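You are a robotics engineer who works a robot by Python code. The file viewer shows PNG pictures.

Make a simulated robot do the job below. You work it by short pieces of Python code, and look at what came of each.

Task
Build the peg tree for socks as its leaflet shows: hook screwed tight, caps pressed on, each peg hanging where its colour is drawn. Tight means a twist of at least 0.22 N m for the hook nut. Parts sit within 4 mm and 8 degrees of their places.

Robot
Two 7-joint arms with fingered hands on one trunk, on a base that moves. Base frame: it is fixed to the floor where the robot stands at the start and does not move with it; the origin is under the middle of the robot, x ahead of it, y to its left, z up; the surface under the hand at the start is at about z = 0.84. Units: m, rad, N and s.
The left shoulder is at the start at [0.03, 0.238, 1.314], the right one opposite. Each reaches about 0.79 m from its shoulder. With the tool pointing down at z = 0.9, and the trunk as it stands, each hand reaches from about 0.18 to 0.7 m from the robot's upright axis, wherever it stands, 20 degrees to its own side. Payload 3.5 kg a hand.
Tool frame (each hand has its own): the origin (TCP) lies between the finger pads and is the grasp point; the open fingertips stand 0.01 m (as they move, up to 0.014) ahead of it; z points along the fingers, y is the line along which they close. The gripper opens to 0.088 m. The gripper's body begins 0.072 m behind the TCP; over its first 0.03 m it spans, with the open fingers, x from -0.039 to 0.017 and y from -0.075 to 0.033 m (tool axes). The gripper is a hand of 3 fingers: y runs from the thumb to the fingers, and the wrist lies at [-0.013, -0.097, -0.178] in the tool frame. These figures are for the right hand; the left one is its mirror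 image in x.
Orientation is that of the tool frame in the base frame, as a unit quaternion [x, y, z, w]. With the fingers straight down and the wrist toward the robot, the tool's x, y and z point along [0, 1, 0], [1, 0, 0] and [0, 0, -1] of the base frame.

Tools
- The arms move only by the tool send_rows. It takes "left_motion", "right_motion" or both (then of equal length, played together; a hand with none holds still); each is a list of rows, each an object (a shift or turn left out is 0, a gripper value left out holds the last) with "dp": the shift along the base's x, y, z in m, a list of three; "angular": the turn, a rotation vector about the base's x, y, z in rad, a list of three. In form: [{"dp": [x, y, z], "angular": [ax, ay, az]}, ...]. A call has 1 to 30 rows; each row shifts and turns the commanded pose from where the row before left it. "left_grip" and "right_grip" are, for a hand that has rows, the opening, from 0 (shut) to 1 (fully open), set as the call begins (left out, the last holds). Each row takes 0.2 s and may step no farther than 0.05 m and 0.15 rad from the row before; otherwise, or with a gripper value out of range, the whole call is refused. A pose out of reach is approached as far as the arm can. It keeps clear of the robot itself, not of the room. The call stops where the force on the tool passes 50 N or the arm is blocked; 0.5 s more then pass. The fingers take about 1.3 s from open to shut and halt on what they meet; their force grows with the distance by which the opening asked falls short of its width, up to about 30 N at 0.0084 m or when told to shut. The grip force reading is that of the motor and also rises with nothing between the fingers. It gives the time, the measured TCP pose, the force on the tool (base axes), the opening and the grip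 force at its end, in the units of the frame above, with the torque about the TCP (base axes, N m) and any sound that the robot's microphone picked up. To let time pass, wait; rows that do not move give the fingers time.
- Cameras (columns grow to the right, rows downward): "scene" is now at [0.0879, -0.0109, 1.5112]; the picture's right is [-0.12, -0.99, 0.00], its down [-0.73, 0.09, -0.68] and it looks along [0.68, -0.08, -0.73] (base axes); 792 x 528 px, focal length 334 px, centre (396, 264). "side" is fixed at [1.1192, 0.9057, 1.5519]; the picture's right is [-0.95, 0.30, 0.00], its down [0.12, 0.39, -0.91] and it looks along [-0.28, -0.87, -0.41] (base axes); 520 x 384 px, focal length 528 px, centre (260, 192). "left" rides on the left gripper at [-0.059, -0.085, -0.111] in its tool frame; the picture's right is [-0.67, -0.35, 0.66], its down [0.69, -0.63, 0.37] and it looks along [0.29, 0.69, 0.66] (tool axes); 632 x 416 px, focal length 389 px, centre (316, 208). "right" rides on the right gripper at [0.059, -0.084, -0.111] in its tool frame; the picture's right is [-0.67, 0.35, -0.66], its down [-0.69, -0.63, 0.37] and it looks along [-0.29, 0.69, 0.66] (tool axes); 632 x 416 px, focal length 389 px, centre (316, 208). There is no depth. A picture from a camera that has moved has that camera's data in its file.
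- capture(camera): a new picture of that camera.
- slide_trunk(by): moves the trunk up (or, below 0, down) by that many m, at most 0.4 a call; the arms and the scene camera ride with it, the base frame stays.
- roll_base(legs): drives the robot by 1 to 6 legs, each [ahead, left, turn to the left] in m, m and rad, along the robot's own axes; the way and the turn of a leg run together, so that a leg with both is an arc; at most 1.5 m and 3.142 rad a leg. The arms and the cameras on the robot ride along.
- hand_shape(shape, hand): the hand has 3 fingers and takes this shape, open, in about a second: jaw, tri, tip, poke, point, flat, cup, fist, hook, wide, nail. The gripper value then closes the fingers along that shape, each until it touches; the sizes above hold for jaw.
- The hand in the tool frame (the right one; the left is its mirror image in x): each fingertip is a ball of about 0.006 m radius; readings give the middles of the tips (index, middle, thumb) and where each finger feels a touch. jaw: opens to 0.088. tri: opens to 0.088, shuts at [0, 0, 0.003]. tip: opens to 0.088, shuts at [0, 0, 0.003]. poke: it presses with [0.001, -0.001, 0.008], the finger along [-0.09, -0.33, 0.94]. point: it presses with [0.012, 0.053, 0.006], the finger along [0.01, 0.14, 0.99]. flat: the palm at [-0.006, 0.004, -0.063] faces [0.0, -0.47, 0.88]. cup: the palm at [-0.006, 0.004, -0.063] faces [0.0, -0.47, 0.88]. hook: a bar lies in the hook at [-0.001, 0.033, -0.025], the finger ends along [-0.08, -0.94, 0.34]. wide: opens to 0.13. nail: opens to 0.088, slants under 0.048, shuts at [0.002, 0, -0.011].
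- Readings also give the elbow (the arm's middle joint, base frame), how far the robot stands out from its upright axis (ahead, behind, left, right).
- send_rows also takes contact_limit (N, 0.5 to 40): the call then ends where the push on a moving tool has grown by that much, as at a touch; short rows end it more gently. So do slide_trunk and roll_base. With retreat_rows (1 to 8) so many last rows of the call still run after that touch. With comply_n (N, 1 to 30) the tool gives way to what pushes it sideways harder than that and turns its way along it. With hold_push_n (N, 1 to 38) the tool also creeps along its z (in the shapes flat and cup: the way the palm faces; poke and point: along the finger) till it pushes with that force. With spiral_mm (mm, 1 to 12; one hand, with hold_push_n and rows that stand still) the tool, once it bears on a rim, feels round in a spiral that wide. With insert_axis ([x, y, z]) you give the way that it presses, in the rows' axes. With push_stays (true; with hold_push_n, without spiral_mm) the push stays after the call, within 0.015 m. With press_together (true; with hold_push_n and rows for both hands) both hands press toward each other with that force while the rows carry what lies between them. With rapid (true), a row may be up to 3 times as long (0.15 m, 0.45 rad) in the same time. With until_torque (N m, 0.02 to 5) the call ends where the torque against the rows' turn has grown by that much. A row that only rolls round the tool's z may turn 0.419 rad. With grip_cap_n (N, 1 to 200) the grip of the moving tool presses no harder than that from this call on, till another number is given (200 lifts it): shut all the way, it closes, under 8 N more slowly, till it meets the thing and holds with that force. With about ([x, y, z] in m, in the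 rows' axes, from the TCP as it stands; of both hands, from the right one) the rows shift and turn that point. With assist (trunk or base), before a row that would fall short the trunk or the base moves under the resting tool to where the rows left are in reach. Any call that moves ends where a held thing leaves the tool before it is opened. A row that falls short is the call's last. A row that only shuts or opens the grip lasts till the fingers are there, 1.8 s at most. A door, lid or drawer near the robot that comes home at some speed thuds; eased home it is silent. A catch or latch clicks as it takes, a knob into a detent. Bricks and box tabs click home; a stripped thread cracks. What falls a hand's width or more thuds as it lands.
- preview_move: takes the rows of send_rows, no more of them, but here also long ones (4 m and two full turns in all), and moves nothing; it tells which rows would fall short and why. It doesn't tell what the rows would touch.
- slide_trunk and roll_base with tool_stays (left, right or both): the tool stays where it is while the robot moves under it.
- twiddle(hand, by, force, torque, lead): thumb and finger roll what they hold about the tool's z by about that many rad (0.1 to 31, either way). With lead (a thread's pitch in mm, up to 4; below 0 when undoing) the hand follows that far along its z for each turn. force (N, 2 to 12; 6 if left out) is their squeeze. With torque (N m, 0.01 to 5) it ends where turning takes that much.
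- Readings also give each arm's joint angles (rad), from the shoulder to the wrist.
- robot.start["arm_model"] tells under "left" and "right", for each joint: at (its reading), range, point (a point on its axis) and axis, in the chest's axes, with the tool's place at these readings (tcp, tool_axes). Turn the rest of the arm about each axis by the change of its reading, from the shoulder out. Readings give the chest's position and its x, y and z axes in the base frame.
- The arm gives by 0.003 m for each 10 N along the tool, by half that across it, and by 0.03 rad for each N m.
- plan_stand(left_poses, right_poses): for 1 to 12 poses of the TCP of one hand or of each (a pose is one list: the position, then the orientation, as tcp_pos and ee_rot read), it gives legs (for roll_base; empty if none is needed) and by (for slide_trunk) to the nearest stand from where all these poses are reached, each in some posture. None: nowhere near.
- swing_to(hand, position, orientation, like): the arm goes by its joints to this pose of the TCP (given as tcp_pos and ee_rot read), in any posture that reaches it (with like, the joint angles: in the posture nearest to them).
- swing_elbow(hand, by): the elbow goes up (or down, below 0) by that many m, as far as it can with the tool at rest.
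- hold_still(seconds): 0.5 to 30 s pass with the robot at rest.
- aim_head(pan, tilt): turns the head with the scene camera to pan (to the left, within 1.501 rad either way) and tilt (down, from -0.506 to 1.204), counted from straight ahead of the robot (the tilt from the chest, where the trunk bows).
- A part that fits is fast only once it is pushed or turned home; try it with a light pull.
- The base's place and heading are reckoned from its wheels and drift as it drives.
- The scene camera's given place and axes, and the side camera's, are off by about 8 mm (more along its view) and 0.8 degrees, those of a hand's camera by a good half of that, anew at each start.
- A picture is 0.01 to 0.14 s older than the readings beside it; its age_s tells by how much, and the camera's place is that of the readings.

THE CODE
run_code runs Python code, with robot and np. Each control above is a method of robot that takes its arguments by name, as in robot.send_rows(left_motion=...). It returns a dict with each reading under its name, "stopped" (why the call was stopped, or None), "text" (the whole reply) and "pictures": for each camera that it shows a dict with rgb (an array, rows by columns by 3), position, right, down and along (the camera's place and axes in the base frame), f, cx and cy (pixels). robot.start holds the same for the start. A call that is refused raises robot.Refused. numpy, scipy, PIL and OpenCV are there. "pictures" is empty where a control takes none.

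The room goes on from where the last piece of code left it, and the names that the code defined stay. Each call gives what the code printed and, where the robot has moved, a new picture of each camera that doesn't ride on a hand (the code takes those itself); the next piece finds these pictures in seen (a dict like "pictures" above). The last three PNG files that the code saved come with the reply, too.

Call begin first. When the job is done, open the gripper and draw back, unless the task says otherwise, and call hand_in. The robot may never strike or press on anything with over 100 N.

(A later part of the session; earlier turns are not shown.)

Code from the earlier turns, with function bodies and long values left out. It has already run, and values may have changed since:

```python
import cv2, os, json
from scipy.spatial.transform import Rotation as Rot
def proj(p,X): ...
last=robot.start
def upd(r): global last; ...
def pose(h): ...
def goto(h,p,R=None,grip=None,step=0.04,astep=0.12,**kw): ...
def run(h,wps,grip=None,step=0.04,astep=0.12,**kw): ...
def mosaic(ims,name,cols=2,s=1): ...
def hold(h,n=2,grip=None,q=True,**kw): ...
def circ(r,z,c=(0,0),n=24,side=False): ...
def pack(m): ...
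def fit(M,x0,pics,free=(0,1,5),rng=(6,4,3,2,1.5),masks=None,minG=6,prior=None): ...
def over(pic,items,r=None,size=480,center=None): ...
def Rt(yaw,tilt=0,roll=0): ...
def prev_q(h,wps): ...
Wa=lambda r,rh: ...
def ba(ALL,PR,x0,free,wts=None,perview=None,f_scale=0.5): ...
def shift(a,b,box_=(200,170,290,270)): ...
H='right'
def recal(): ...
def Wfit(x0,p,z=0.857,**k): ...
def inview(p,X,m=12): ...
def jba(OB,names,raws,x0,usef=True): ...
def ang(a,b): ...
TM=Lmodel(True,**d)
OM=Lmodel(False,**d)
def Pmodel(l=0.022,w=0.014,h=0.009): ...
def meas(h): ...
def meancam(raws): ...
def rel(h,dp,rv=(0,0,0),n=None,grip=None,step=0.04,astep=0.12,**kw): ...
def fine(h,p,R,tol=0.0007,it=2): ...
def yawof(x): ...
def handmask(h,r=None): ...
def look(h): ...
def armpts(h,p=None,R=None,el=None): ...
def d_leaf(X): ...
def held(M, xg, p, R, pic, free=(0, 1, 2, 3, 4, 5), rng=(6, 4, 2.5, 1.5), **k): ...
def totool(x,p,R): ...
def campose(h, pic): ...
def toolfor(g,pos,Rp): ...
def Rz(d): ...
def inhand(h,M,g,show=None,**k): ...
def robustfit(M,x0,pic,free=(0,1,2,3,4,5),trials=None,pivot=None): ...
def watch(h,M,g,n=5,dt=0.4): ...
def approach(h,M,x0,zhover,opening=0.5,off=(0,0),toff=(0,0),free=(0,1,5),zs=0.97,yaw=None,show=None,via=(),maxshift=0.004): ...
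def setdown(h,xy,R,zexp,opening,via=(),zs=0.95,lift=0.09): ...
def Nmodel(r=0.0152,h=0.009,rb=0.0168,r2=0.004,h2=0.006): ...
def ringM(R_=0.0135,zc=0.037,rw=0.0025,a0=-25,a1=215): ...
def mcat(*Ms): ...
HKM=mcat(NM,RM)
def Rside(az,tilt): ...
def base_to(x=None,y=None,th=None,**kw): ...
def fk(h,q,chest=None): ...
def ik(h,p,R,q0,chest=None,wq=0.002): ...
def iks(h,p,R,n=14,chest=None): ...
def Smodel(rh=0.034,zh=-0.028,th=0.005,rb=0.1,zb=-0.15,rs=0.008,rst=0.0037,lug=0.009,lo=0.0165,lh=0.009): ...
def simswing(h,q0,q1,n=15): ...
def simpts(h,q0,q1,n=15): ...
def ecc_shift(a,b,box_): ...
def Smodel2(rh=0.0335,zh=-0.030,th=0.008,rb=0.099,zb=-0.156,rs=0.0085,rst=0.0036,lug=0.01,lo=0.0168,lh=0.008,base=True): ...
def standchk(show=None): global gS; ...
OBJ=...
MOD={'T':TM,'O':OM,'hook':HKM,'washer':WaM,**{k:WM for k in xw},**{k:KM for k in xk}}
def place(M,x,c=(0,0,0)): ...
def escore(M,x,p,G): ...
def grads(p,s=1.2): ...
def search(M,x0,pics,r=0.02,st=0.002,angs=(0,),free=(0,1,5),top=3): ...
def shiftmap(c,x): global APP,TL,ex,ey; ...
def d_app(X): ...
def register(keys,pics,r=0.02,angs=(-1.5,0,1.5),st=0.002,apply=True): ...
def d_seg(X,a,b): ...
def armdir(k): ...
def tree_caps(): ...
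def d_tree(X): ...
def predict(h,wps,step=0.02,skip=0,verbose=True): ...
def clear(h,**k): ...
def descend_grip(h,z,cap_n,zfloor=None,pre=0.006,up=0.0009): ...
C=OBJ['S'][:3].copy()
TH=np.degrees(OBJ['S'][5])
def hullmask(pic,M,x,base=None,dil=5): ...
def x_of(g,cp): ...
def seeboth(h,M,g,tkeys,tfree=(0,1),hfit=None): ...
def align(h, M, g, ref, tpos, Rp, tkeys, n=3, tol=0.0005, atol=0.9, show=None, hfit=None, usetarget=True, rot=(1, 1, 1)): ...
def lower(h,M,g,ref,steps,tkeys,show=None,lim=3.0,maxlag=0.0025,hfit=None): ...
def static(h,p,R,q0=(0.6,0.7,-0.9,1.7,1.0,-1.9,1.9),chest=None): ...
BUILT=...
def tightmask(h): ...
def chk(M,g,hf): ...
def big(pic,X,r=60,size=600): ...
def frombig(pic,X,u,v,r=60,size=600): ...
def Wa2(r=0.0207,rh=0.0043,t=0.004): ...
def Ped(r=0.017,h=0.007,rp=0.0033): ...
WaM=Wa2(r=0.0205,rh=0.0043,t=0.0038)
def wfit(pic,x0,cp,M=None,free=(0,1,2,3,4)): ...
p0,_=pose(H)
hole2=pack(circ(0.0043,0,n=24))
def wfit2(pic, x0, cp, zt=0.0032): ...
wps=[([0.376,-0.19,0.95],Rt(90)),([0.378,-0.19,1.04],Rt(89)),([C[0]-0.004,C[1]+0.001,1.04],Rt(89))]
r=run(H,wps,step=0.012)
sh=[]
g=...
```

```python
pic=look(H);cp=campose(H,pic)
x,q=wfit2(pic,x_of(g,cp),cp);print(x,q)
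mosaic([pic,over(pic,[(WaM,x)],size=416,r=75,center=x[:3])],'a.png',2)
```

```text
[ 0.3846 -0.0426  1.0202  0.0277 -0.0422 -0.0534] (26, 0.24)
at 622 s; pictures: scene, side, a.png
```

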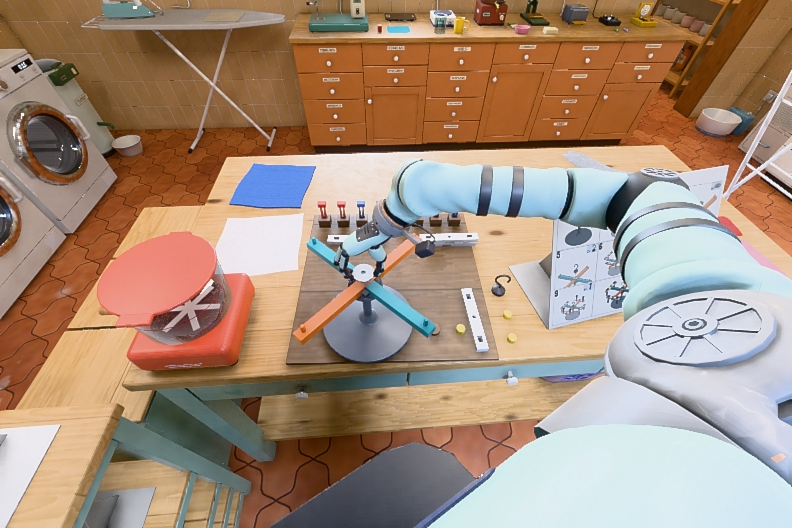

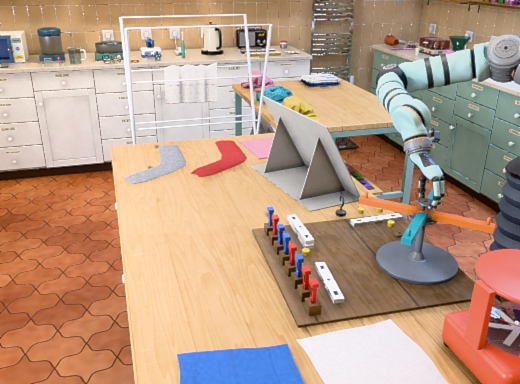

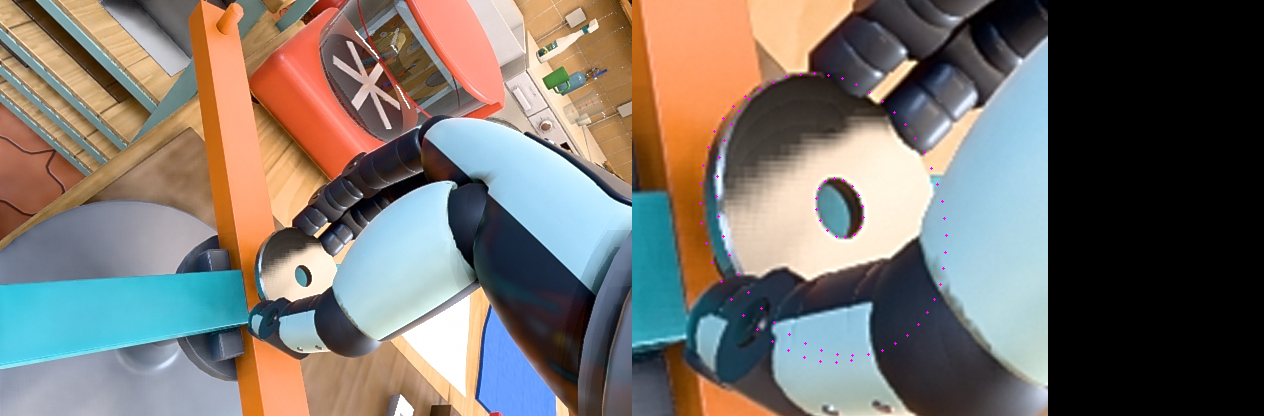

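```python
sh=[]
u0=proj(pic,x[:3]);g=totool(x,*cp)
for k in range(6):
    r=rel(H,[0,0,-0.0015],q=True,contact_limit=1.5)
    pic=look(H);cp=campose(H,pic)
    x,q=wfit2(pic,x_of(g,cp),cp);g=totool(x,*cp);u=proj(pic,x[:3])
    print(x[:3],q,'px',(u-u0).round(1),last['right_force'],r['stopped'])
    sh.append(over(pic,[(WaM,x)],size=416,r=75,center=x[:3]))
    if np.linalg.norm(u-u0)>2 or r['stopped']: break
mosaic(sh,'a.png',3)
```

```text
[ 0.3847 -0.0422  1.0185] (26, 0.21) px [-0.  0.] [0.3, -0.1, -1.2] None
[ 0.3847 -0.0415  1.0173] (26, 0.22) px [-0.  0.] [0.3, 1.4, -0.9] None
[ 0.3839 -0.0416  1.0161] (26, 0.22) px [-0.   0.1] [-0.2, 0.1, 0.1] None
[ 0.3848 -0.0428  1.0148] (22, 0.22) px [-0.4  0.7] [0.0, -1.2, -0.4] None
[ 0.3856 -0.0429  1.0137] (22, 0.21) px [-0.1  0.9] [-0.2, -2.2, 0.5] None
[ 0.3855 -0.0423  1.0124] (26, 0.22) px [0.1 1.1] [0.5, -1.0, 0.6] None
at 627 s; pictures: scene, side, a.png
```

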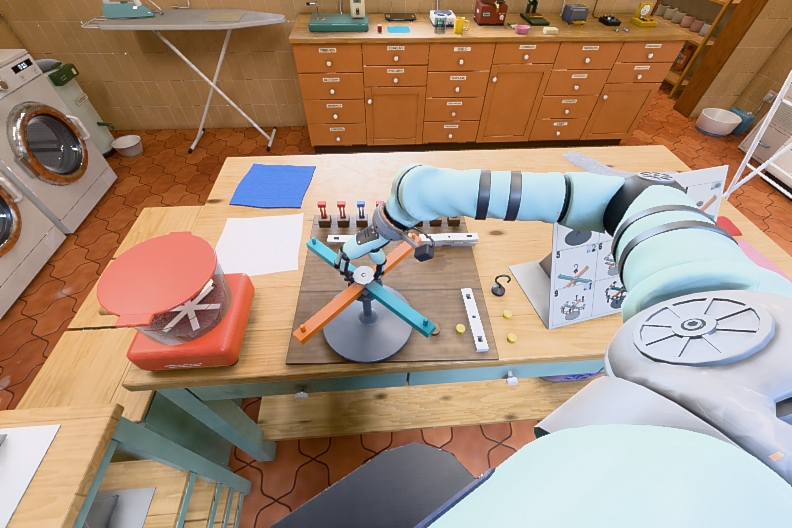

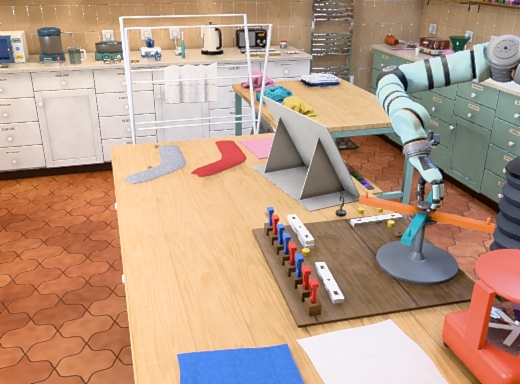

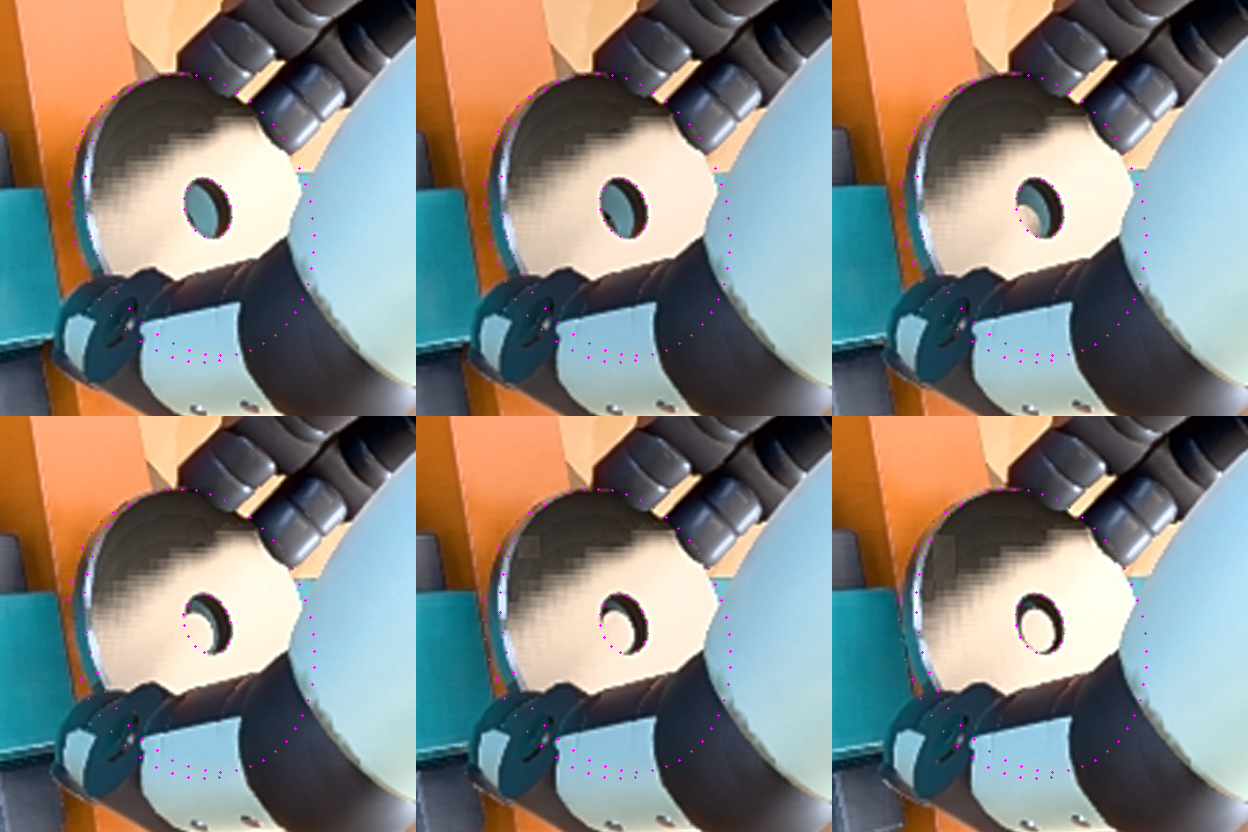

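```python
sh=[]
for k in range(6):
    r=rel(H,[0,0,-0.0015],q=True,contact_limit=2.0)
    pic=look(H);cp=campose(H,pic)
    x=x_of(g,cp)
    print(cp[0],last['right_force'],r['stopped'],last['right_grip_width'])
    sh.append(over(pic,[(WaM,x)],size=416,r=75,center=x[:3]))
    if r['stopped'] or cp[0][2]<1.0075: break
mosaic(sh,'a.png',3)
```

```text
[ 0.3795 -0.0423  1.0123] [0.2, -2.6, 0.4] None 0.0334
[ 0.3802 -0.0414  1.0123] [0.5, -2.9, 1.1] None 0.0334
[ 0.3807 -0.042   1.0102] [-0.1, -0.9, 0.7] None 0.0328
[ 0.3808 -0.0418  1.0097] [-0.1, -1.3, 1.1] None 0.0328
[ 0.381  -0.0413  1.0088] [0.6, -0.2, 1.0] stopped in row 1 (right hand): the force on the tool changed by as much as was asked; the commanded pose now lies on the row's line, as far along as the tool got 0.0335
at 632 s; pictures: scene, side, a.png
```

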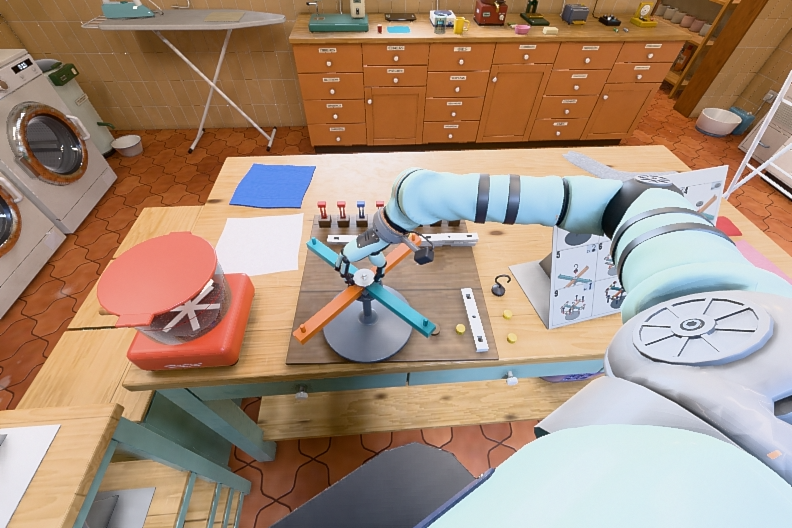

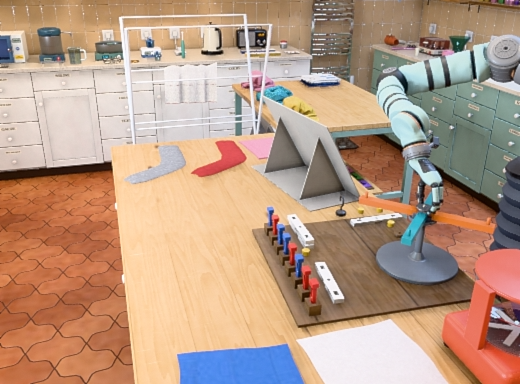

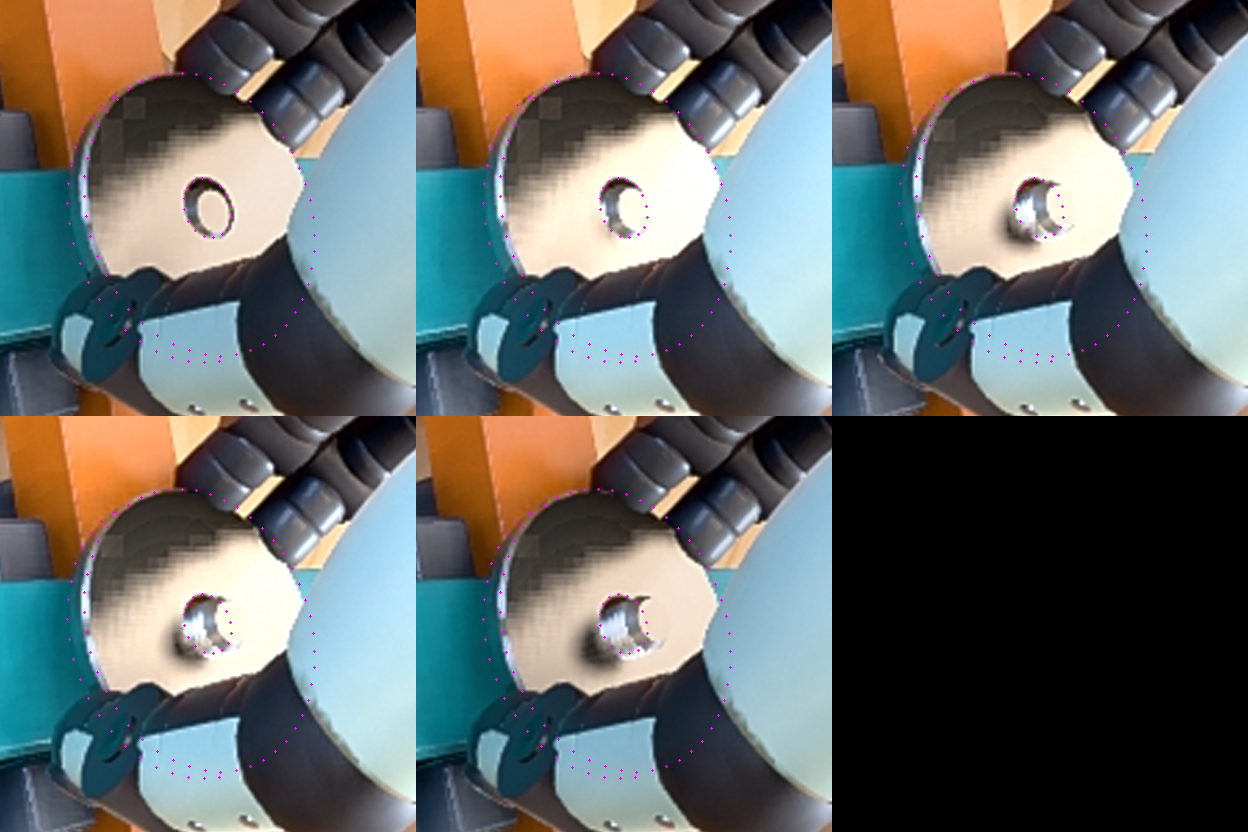

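```python
r=hold(H,4,0.6);print(r.get('sound'))
p1=look(H)
rel(H,[0,0,0.02],step=0.01,q=True)
p2=look(H)
c=np.r_[0.3845,-0.0426,0.998]
mosaic([big(p1,c,r=75,size=416),big(p2,c,r=75,size=416),p2],'a.png',3)
print(last['text'])
```

```text
None
clock: 635.3
left_tcp_pos: [0.1641, 0.3484, 1.2]
left_ee_rot: [0.536, 0.844, 0.0, 0.0]
left_force: [0.5, -0.8, 0.4]
left_mean force: [0.15, 0.33, -0.22]
left_ft_torque: [0.01, 0.0, 0.02]
left_grip_width: 0.0878
left_gripper_force: 0.1
left_shape: jaw
left_fingertips: [[-0.005, 0.0486, 0.0028], [0.0089, 0.0502, 0.0034], [-0.0002, -0.0504, 0.0012]]
left_joint angles: [1.176, 1.539, -0.888, 2.36, 1.7, -1.585, 1.655]
left_elbow: [-0.1712, 0.4756, 1.3637]
right_tcp_pos: [0.3814, -0.0426, 1.0277]
right_ee_rot: [0.01, 1.0, 0.001, 0.003]
right_force: [0.7, -0.6, -0.3]
right_mean force: [-0.6, 0.08, -0.54]
right_ft_torque: [-0.03, 0.01, -0.02]
right_grip_width: 0.052
right_gripper_force: 0.1
right_shape: jaw
right_fingertips: [[0.0047, 0.0323, 0.0025], [-0.0089, 0.0315, 0.0036], [-0.0001, -0.0325, 0.0014]]
right_joint angles: [0.782, 1.155, -0.902, 1.922, 1.758, -1.03, -0.044]
right_elbow: [0.2886, -0.4071, 1.2313]
right joints allow a turn about the tool's z of: [1.745, -4.189]
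trunk travel left (down, up): [-0.375, 0.079]
robot x, y, heading: [-0.0931, -0.0498, 0.437]
stands out: [0.473, 0.262, 0.575, 0.553]
chest position: [-0.113, -0.0609, 1.3011]
chest axes: [[0.9051, 0.4248, -0.0199], [-0.4249, 0.9053, 0.0], [0.018, 0.0085, 0.9998]]
head pan, tilt: [-0.55, 0.85]
at 635 s; pictures: scene, side, a.png
```

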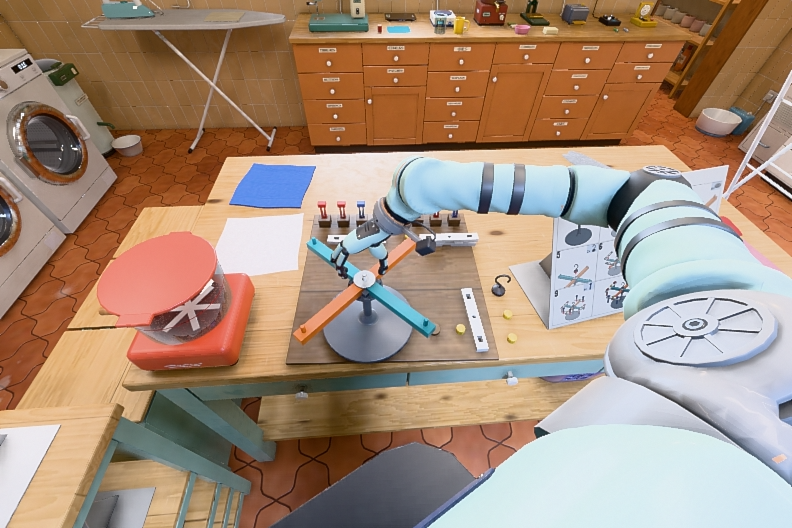

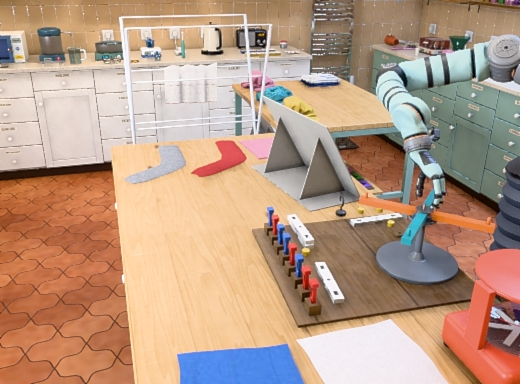

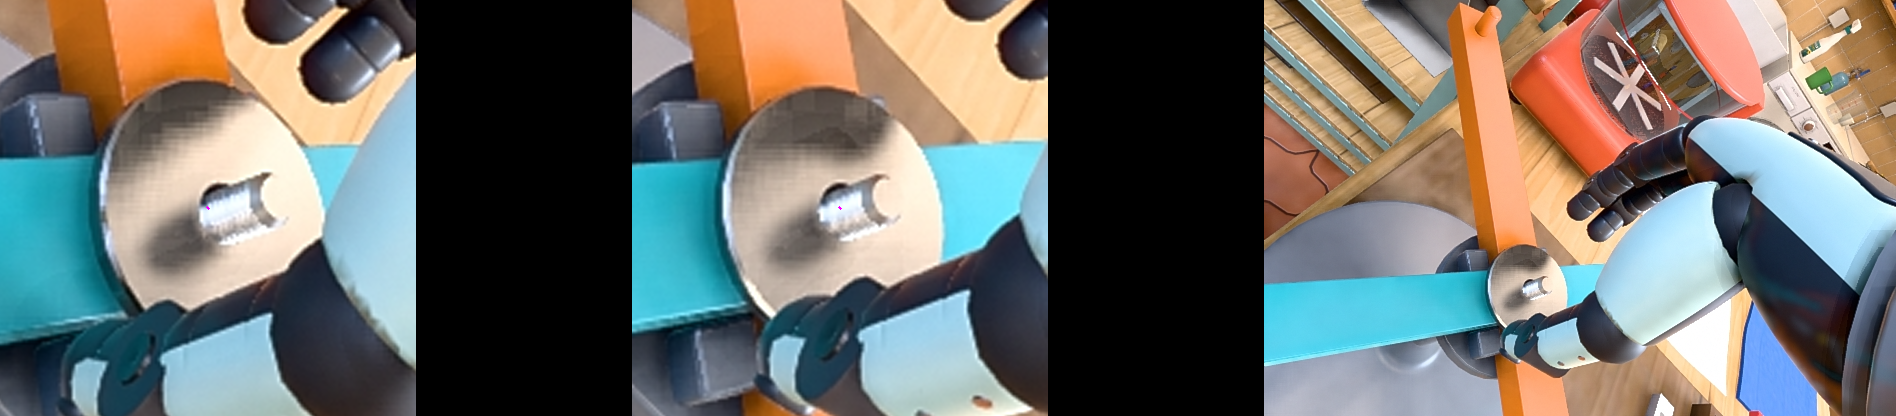

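```python
for k,v in OBJ.items(): print(k,np.round(v,4))
print(MOD.keys(),BUILT,C,TH)
for p_ in (p1,p2):
    x,q=fit(WaM,np.r_[0.3845,-0.0426,0.998,0,0,0],[p_],free=(0,1),rng=(8,5,3,1.5));print(x,q)
for nm in ['HKM','NM','RM','WaM','KM']:
    M=globals()[nm];print(nm,len(M[0]),M[0].min(0),M[0].max(0))
```

```text
T [ 0.3838 -0.0441  0.995   0.      0.      0.7732]
O [ 0.3838 -0.0441  0.995   0.      0.      2.3213]
hook [ 0.4418 -0.3594  0.8537  0.      0.     -1.7406]
washer [ 0.349  -0.1854  0.8595  0.      0.     -0.003 ]
W1 [ 0.6105 -0.2651  0.8597  0.      0.      1.4896]
W2 [ 0.6108 -0.2659  0.8707  0.      0.      1.5159]
W3 [ 0.634  -0.025   0.8597  0.      0.      1.4441]
W4 [ 0.3674 -0.2784  0.8597  0.      0.     -0.0097]
K1 [ 0.3141 -0.3525  0.853   0.      0.     -0.003 ]
K2 [ 0.3736 -0.3598  0.853   0.      0.     -0.003 ]
K3 [ 0.635  -0.1653  0.8607  0.      0.     -0.003 ]
K4 [ 0.3413 -0.2423  0.8607  0.      0.     -0.003 ]
S [ 0.3838 -0.0441  1.0109  0.      0.      0.7657]
F [ 0.3838 -0.0441  1.0109  0.      0.      0.7657]
X [ 0.3838 -0.0441  0.995   0.      0.      0.    ]
dict_keys(['T', 'O', 'hook', 'washer', 'W1', 'W2', 'W3', 'W4', 'K1', 'K2', 'K3', 'K4', 'S', 'F', 'X']) {'arm1', 'arm0', 'arm2', 'arm3'} [ 0.3838 -0.0441  1.0109] 43.87092948825981
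[ 0.3869 -0.0413  0.998   0.      0.      0.    ] (54, 0.3)
[ 0.3852 -0.0425  0.998   0.      0.      0.    ] (62, 0.19)
HKM 124 [-0.0166 -0.0166 -0.011 ] [0.0166 0.0166 0.0519]
NM 80 [-0.0166 -0.0166 -0.011 ] [0.0166 0.0166 0.    ]
RM 44 [-0.0155  0.      0.0275] [0.0155 0.     0.0519]
WaM 112 [-0.0208 -0.0208 -0.0038] [0.0208 0.0208 0.    ]
KM 64 [-0.0095 -0.0095 -0.0118] [0.0095 0.0095 0.    ]
at 635 s; pictures: none, as the robot has not moved
```

```python
rel(H,[0,0,0.03],q=True)
p3=look(H)
x,q=fit(WaM,np.r_[0.3845,-0.0426,0.998,0,0,0],[p1,p2,p3],free=(0,1,2),rng=(8,5,3,1.5));print(x,q)
XM=mcat(*[place(MOD[k],OBJ[k],OBJ['S'][:3]) for k in ['X']])
for p_ in (p1,p2,p3):
    x2,q=fit(XM,np.r_[C,0,0,0],[p_],free=(0,1,5),rng=(6,4,2.5,1.5));print(x2,q)
pc=np.array([0.3845,-0.0426,1.06])
print(prev_q(H,[(pc,Rt(y)) for y in (130,170,210,250)]))
print(prev_q(H,[(pc,Rt(y)) for y in (50,10,-30,-70)]))
predict(H,[(pc,Rt(y)) for y in (130,170,210,250)])
predict(H,[(pc,Rt(y)) for y in (50,10,-30,-70)])
hk=OBJ['hook']
predict(H,[([0.3845,-0.0426,1.09],Rt(89)),([0.42,-0.25,1.09],Rt(20)),([hk[0],hk[1],1.0],Rt(-10)),([hk[0],hk[1],0.93],Rt(-10)),([hk[0],hk[1],0.852],Rt(-10))])
```

```text
[ 0.3868 -0.0397  0.995   0.      0.      0.    ] (160, 0.36)
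[ 0.3859 -0.0418  1.0109  0.      0.      0.0085] (120, 0.24)
[ 0.3842 -0.0429  1.0109  0.      0.      0.0073] (137, 0.21)
[ 0.3843 -0.0417  1.0109  0.      0.      0.0082] (141, 0.24)
right hand would fall short: row 3, 4 (row 3: joint 5 at its end (1 is at the shoulder); short by 0.002 m and 0.14 rad; another posture of the arm reaches the last pose; with assist the robot looks for a place from which the rows are in reach)
right fingertips at the last pose, as now bent (base frame): [[0.378, -0.075, 1.058], [0.365, -0.071, 1.058], [0.395, -0.013, 1.059]]
right hand would fall short: row 4 (row 4: joint 3, 7 at its end (1 is at the shoulder); short by 0.001 m and 0.14 rad; another posture of the arm reaches the last pose; with assist the robot looks for a place from which the rows are in reach)
right fingertips at the last pose, as now bent (base frame): [[0.4, -0.072, 1.058], [0.386, -0.077, 1.058], [0.373, -0.013, 1.059]]
  to [ 0.384 -0.043  1.06 ] tree 0.055 (0) leaf 0.175 app 0.200 margin 0.47 err 0.0000 elbow [ 0.31 -0.36  1.24]
  to [ 0.384 -0.043  1.06 ] tree 0.055 (0) leaf 0.176 app 0.216 margin 0.14 err 0.0000 elbow [ 0.33 -0.29  1.25]
  to [ 0.384 -0.043  1.06 ] tree 0.055 (0) leaf 0.205 app 0.213 margin 0.02 err 0.0058 elbow [ 0.34 -0.24  1.3 ]
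  to [ 0.384 -0.043  1.06 ] tree 0.055 (0) leaf 0.270 app 0.193 margin 0.02 err 0.0043 elbow [ 0.34 -0.22  1.32]
  to [ 0.384 -0.043  1.06 ] tree 0.055 (0) leaf 0.188 app 0.199 margin 0.35 err 0.0000 elbow [ 0.29 -0.41  1.24]
  to [ 0.384 -0.043  1.06 ] tree 0.056 (0) leaf 0.172 app 0.212 margin 0.30 err 0.0000 elbow [ 0.31 -0.36  1.23]
  to [ 0.384 -0.043  1.06 ] tree 0.055 (0) leaf 0.176 app 0.184 margin 0.02 err 0.0005 elbow [ 0.28 -0.16  1.48]
  to [ 0.384 -0.043  1.06 ] tree 0.055 (0) leaf 0.336 app 0.168 margin 0.02 err 0.0141 elbow [ 0.26 -0.11  1.47]
  to [ 0.384 -0.043  1.09 ] tree 0.084 (0) leaf 0.201 app 0.209 margin 0.55 err 0.0000 elbow [ 0.29 -0.41  1.27]
  to [ 0.42 -0.25  1.09] tree 0.079 (0) leaf 0.153 app 0.228 margin 0.25 err 0.0000 elbow [ 0.18 -0.51  1.39]
  to [ 0.442 -0.359  1.   ] tree 0.115 (0) leaf 0.034 app 0.447 margin 0.26 err 0.0000 elbow [ 0.18 -0.51  1.36]
  to [ 0.442 -0.359  0.93 ] tree 0.126 (6) leaf 0.024 app 0.466 margin 0.47 err 0.0000 elbow [ 0.19 -0.51  1.3 ]
  to [ 0.442 -0.359  0.852] tree 0.115 (6) leaf 0.024 app 0.466 margin 0.63 err 0.0000 elbow [ 0.2  -0.5   1.23]
at 636 s; pictures: scene, side
```

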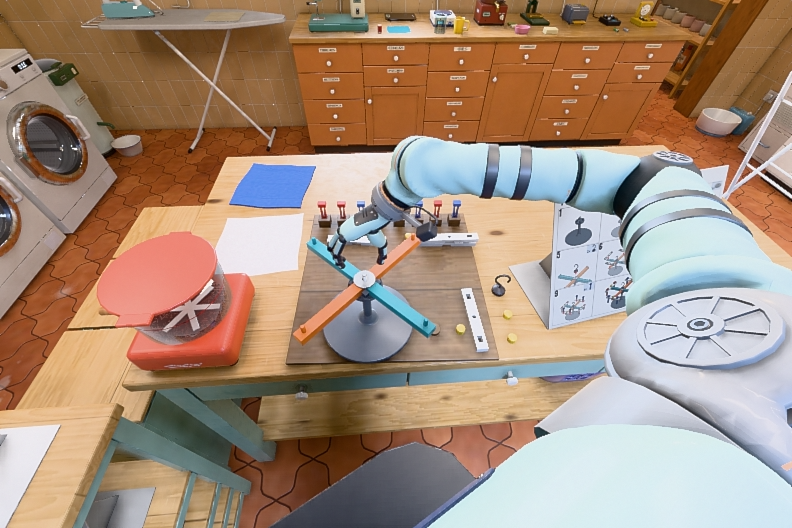

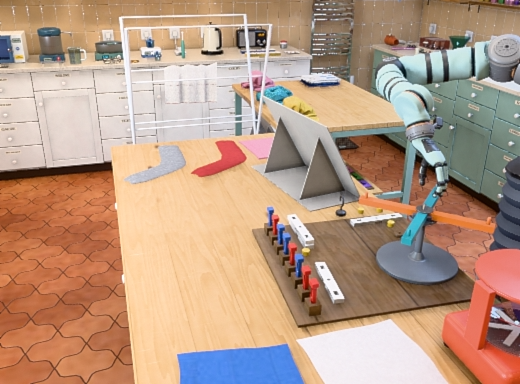

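```python
OBJ['washer']=np.r_[0.3847,-0.0422,0.998,0,0,0]
sh=[]
via=[([0.3845,-0.0426,1.09],Rt(89)),([0.41,-0.25,1.09],Rt(20)),([0.42,-0.33,1.02],Rt(-10))]
xh=approach(H,HKM,OBJ['hook'],0.935,opening=0.62,toff=(-0.002,0),yaw=lambda x:np.degrees(x[5])+90,show=sh,via=via,zs=0.97)
pic=look(H);print(xh,pose(H)[0],clear(H))
mosaic([pic]+sh,'a.png',2)
```

```text
seen [ 0.4416 -0.3583  0.8537] -99.8 (94, 0.36) shift mm [-0.2  1.1] tree 0.125 leaf 0.026 app 0.464 elbow [0.194, -0.5124, 1.2981]
[ 0.4417 -0.3587  0.8537  0.      0.     -1.7416] [ 0.4418 -0.3566  0.936 ] tree 0.126 leaf 0.027 app 0.464 elbow [0.1959, -0.5145, 1.3018]
at 644 s; pictures: scene, side, a.png
```

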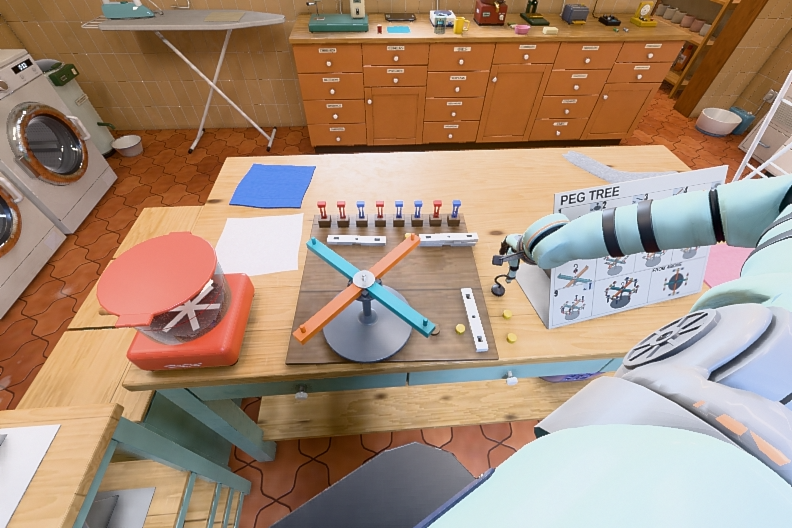

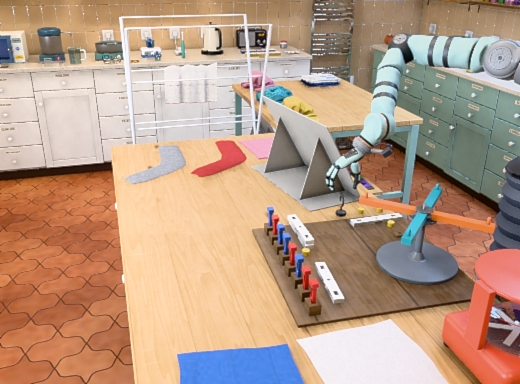

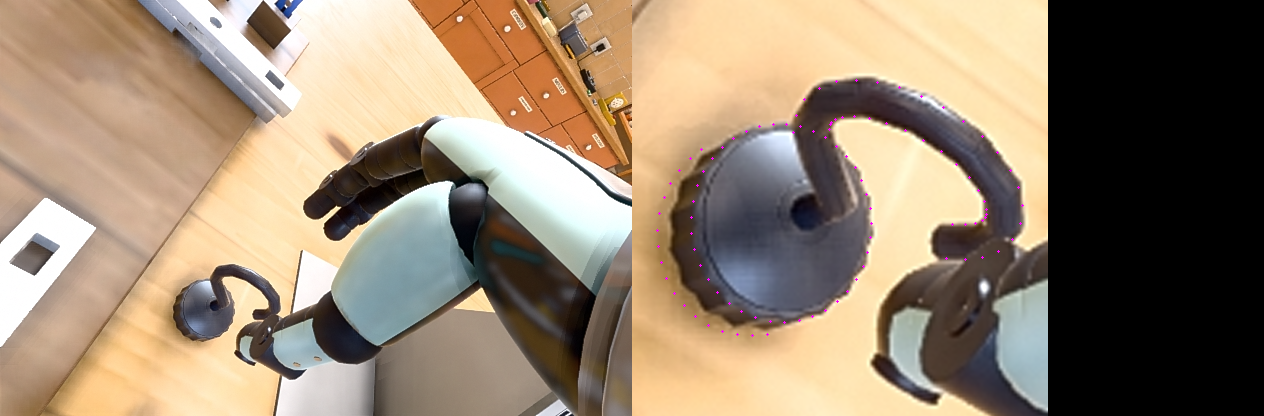

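```python
r=rel(H,[0,0,-0.05],step=0.008,q=True,contact_limit=4);print(r['stopped'],meas(H)[0])
pa=look(H)
x2,q=fit(HKM,xh,[pa],free=(0,1,5),rng=(6,4,2.5,1.5));print(x2,q)
R=Rt(np.degrees(xh[5])+90)
xy=(xh[:2]+x2[:2])/2-R.apply([-0.002,0,0])[:2]
fine(H,[*xy,0.884],R)
descend_grip(H,0.852,12,zfloor=True)
pb=look(H)
rel(H,[0,0,0.03],step=0.008,q=True)
pc_=look(H);cp=campose(H,pc_)
mosaic([pa,pb,pc_],'a.png',2)
print(last['right_grip_width'],last['right_fingertips'],clear(H))
```

```text
None [ 0.4418 -0.3564  0.8855]
[ 0.4416 -0.3595  0.8537  0.      0.     -1.7545] (59, 0.27)
down at 0.8503 touch
right pos [ 0.4409 -0.3595  0.8509] rpy [ 0.2 -0.1 -9.6] F [-1.2, 0.0, 0.6] T [-0.02, -0.02, 0.02] w 0.0249 gf 8.7 stop None
[[0.0036, 0.013, 0.0029], [-0.0083, 0.0133, 0.0038], [-0.0003, -0.0158, 0.0029]]
0.0222 [[0.0052, 0.0163, 0.004], [-0.0094, 0.0168, 0.0028], [-0.0002, -0.0198, 0.0023]] tree 0.113 leaf 0.029 app 0.464 elbow [0.1963, -0.5049, 1.2536]
at 656 s; pictures: scene, side, a.png
```

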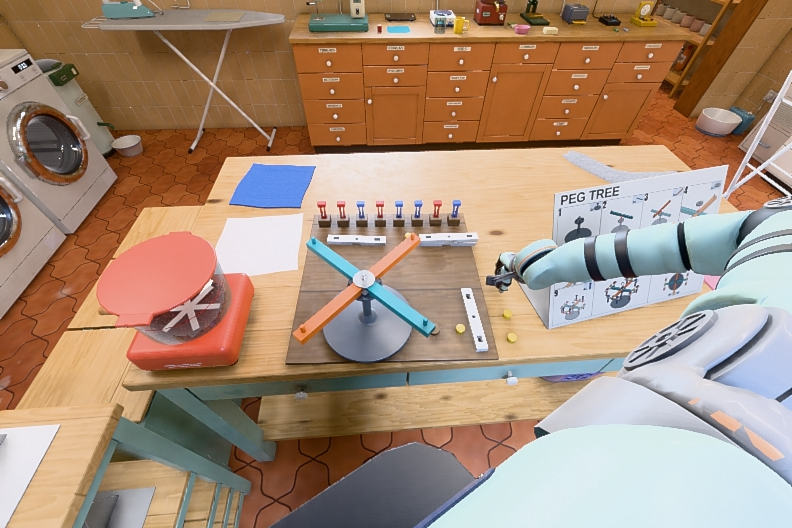

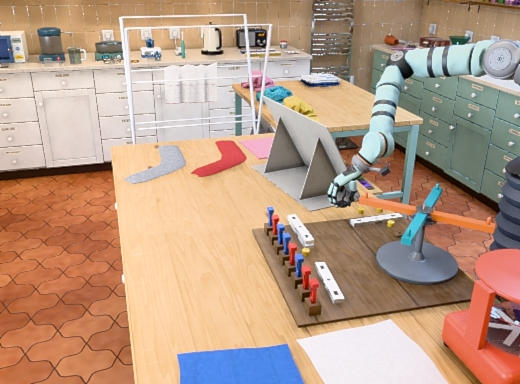

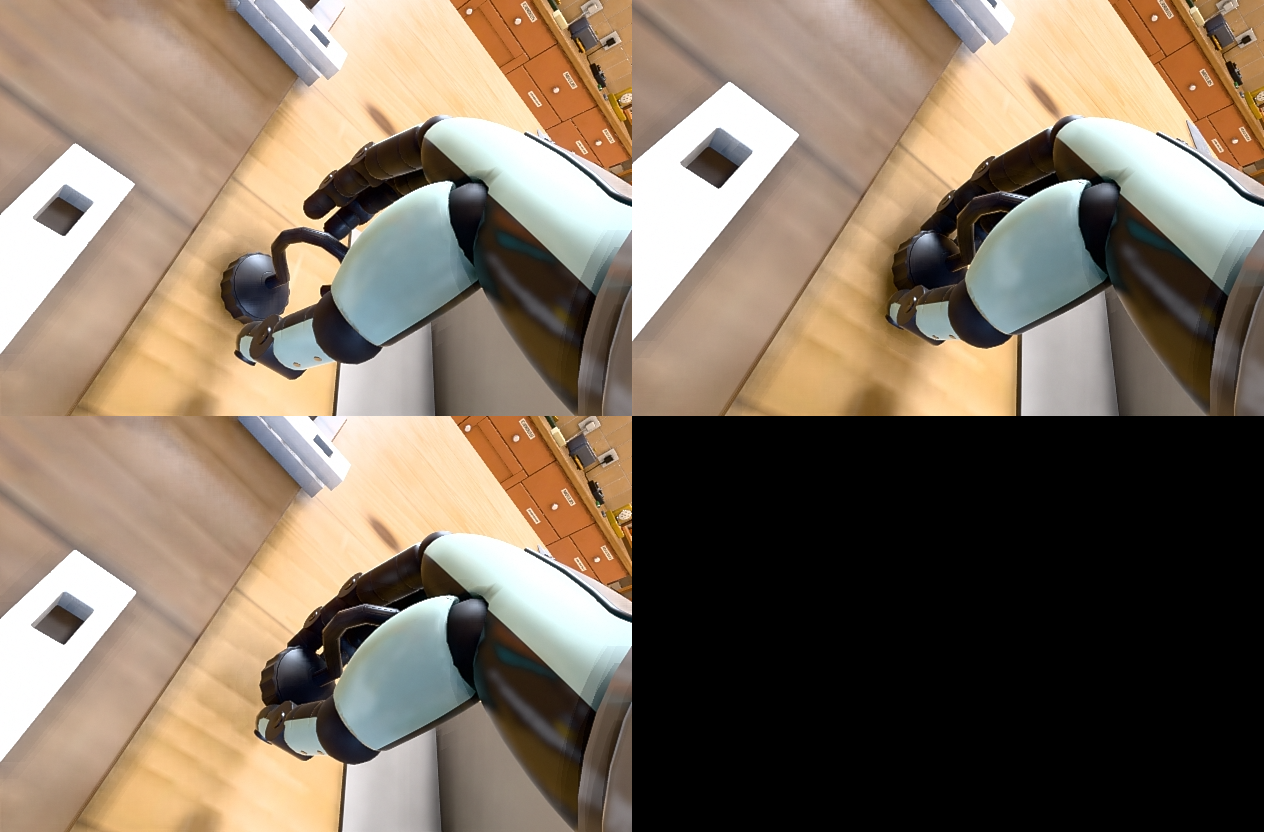

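```python
def hfitH(pic,x0,cp,free=(0,1,2,3,4,5)):
    p=dict(pic,mask=tightmask(H))
    return fit(HKM,x0,[p],free=free,rng=(6,4,2.5,1.5))
g0=totool(np.r_[0.4416,-0.359,0.8537,0,0,-1.745],np.array([0.4409,-0.3595,0.851]),Rt(-9.8))
print(g0[0])
sh=[]
for p_ in (pb,pc_):
    cp=campose(H,p_);x,q=hfitH(p_,x_of(g0,cp),cp);print(x[:3],np.degrees(x[3:]),q,totool(x,*cp)[0])
    sh+=[big(p_,x_of(g0,cp)[:3]+[0,0,0.015],r=80,size=500),over(p_,[(HKM,x)],r=80,size=500,center=x_of(g0,cp)[:3]+[0,0,0.015])]
p_=look(H);cp=campose(H,p_);x,q=hfitH(p_,x_of(g0,cp),cp);print(x[:3],np.degrees(x[3:]),q,totool(x,*cp)[0])
sh+=[big(p_,x_of(g0,cp)[:3]+[0,0,0.015],r=80,size=500),over(p_,[(HKM,x)],r=80,size=500,center=x_of(g0,cp)[:3]+[0,0,0.015])]
print(last['right_grip_width'],last['right_fingertips'],last['right_gripper_force']);print([l for l in last['text'].split('\n') if 'touch' in l or 'feel' in l])
mosaic([sh[0],sh[2],sh[4],sh[1],sh[3],sh[5]],'a.png',3)
```

```text
[ 0.0006  0.0006 -0.0027]
[ 0.4472 -0.3609  0.8471] [  -3.6395    2.1463 -120.925 ] (35, 0.15) [-0.0016  0.006   0.0033]
[ 0.4369 -0.3557  0.8922] [  7.6888  -5.1075 -93.3032] (43, 0.21) [ 0.0018 -0.0044 -0.0119]
[ 0.4374 -0.3558  0.8915] [  8.1766  -4.1211 -96.0247] (41, 0.19) [ 0.0017 -0.0041 -0.0115]
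0.0222 [[0.0052, 0.0163, 0.004], [-0.0094, 0.0168, 0.0028], [-0.0002, -0.0198, 0.0023]] 12.2
['right_touch: [[0.0043, 0.0131, 0.0028], [-0.0082, 0.0129, 0.0026], [-0.0012, -0.0154, 0.0018]]']
at 656 s; pictures: scene, side, a.png
```

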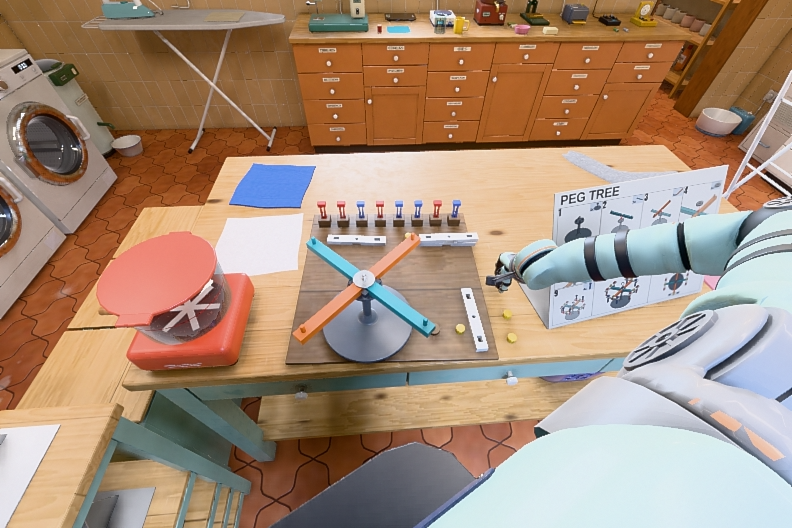

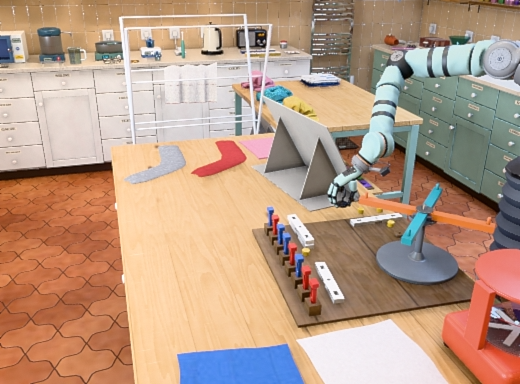

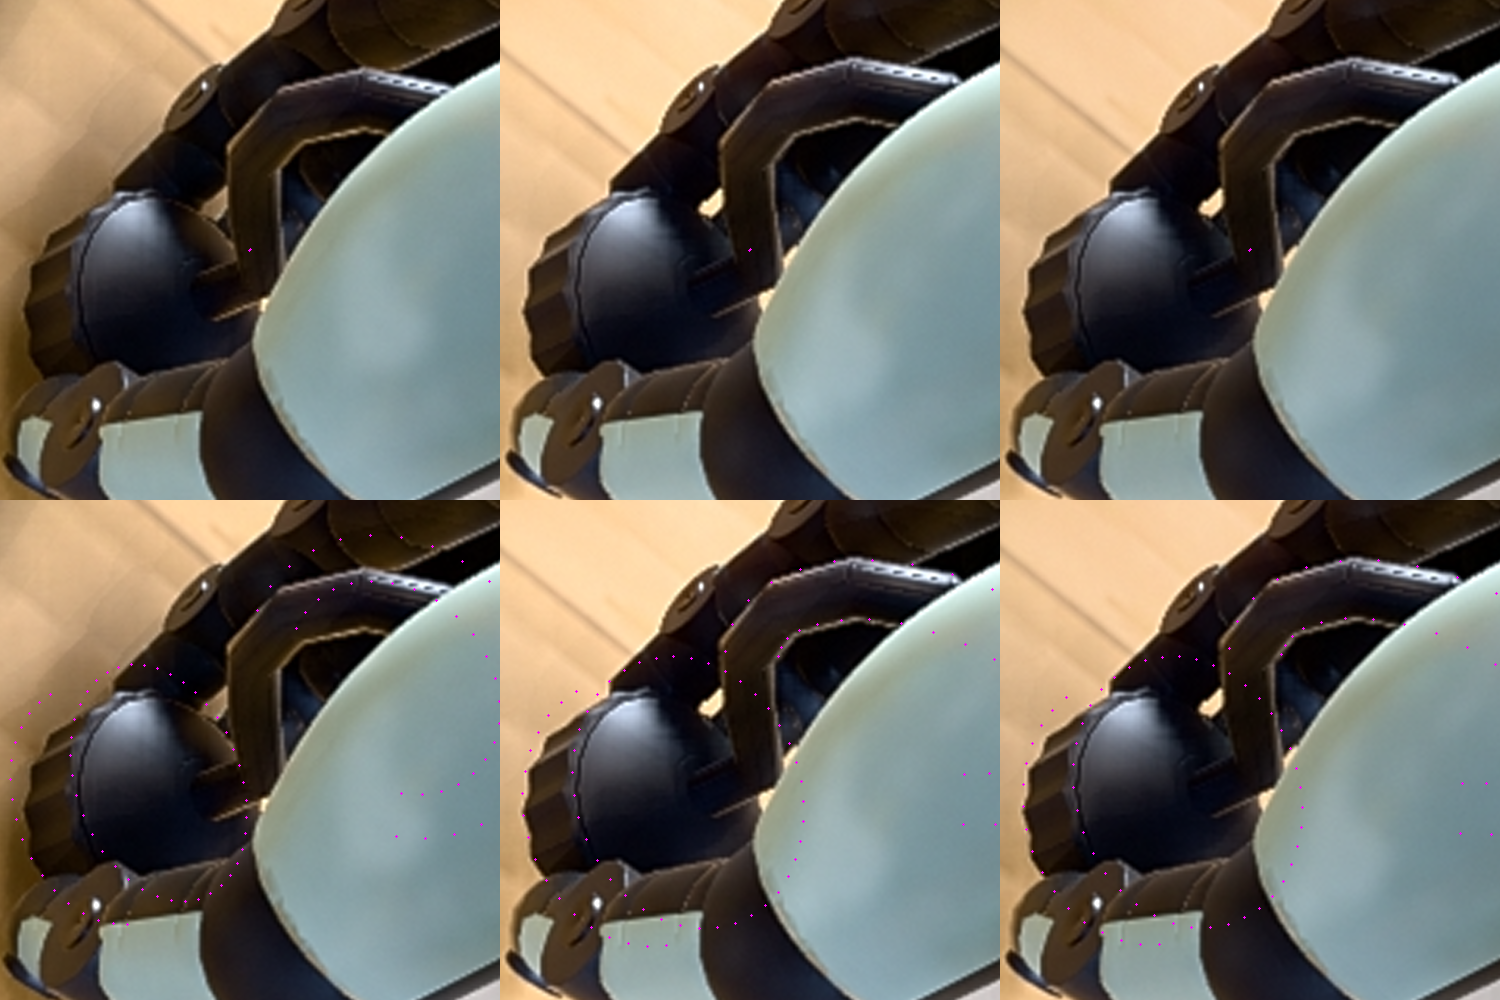

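```python
def gam(p,g_=0.5):
    q=dict(p);q['rgb']=(255*(p['rgb']/255.)**g_).astype(np.uint8);return q
c=np.array([0.4416,-0.359,0.8537+0.012])
cp=campose(H,p_)
mosaic([big(gam(pic),c,r=50,size=640),big(gam(pa),c,r=62,size=640),big(gam(pb),c,r=75,size=640),big(gam(p_),x_of(g0,cp)[:3]+[0,0,0.012],r=75,size=640)],'a.png',2)
```

```text
at 656 s; pictures: a.png
```

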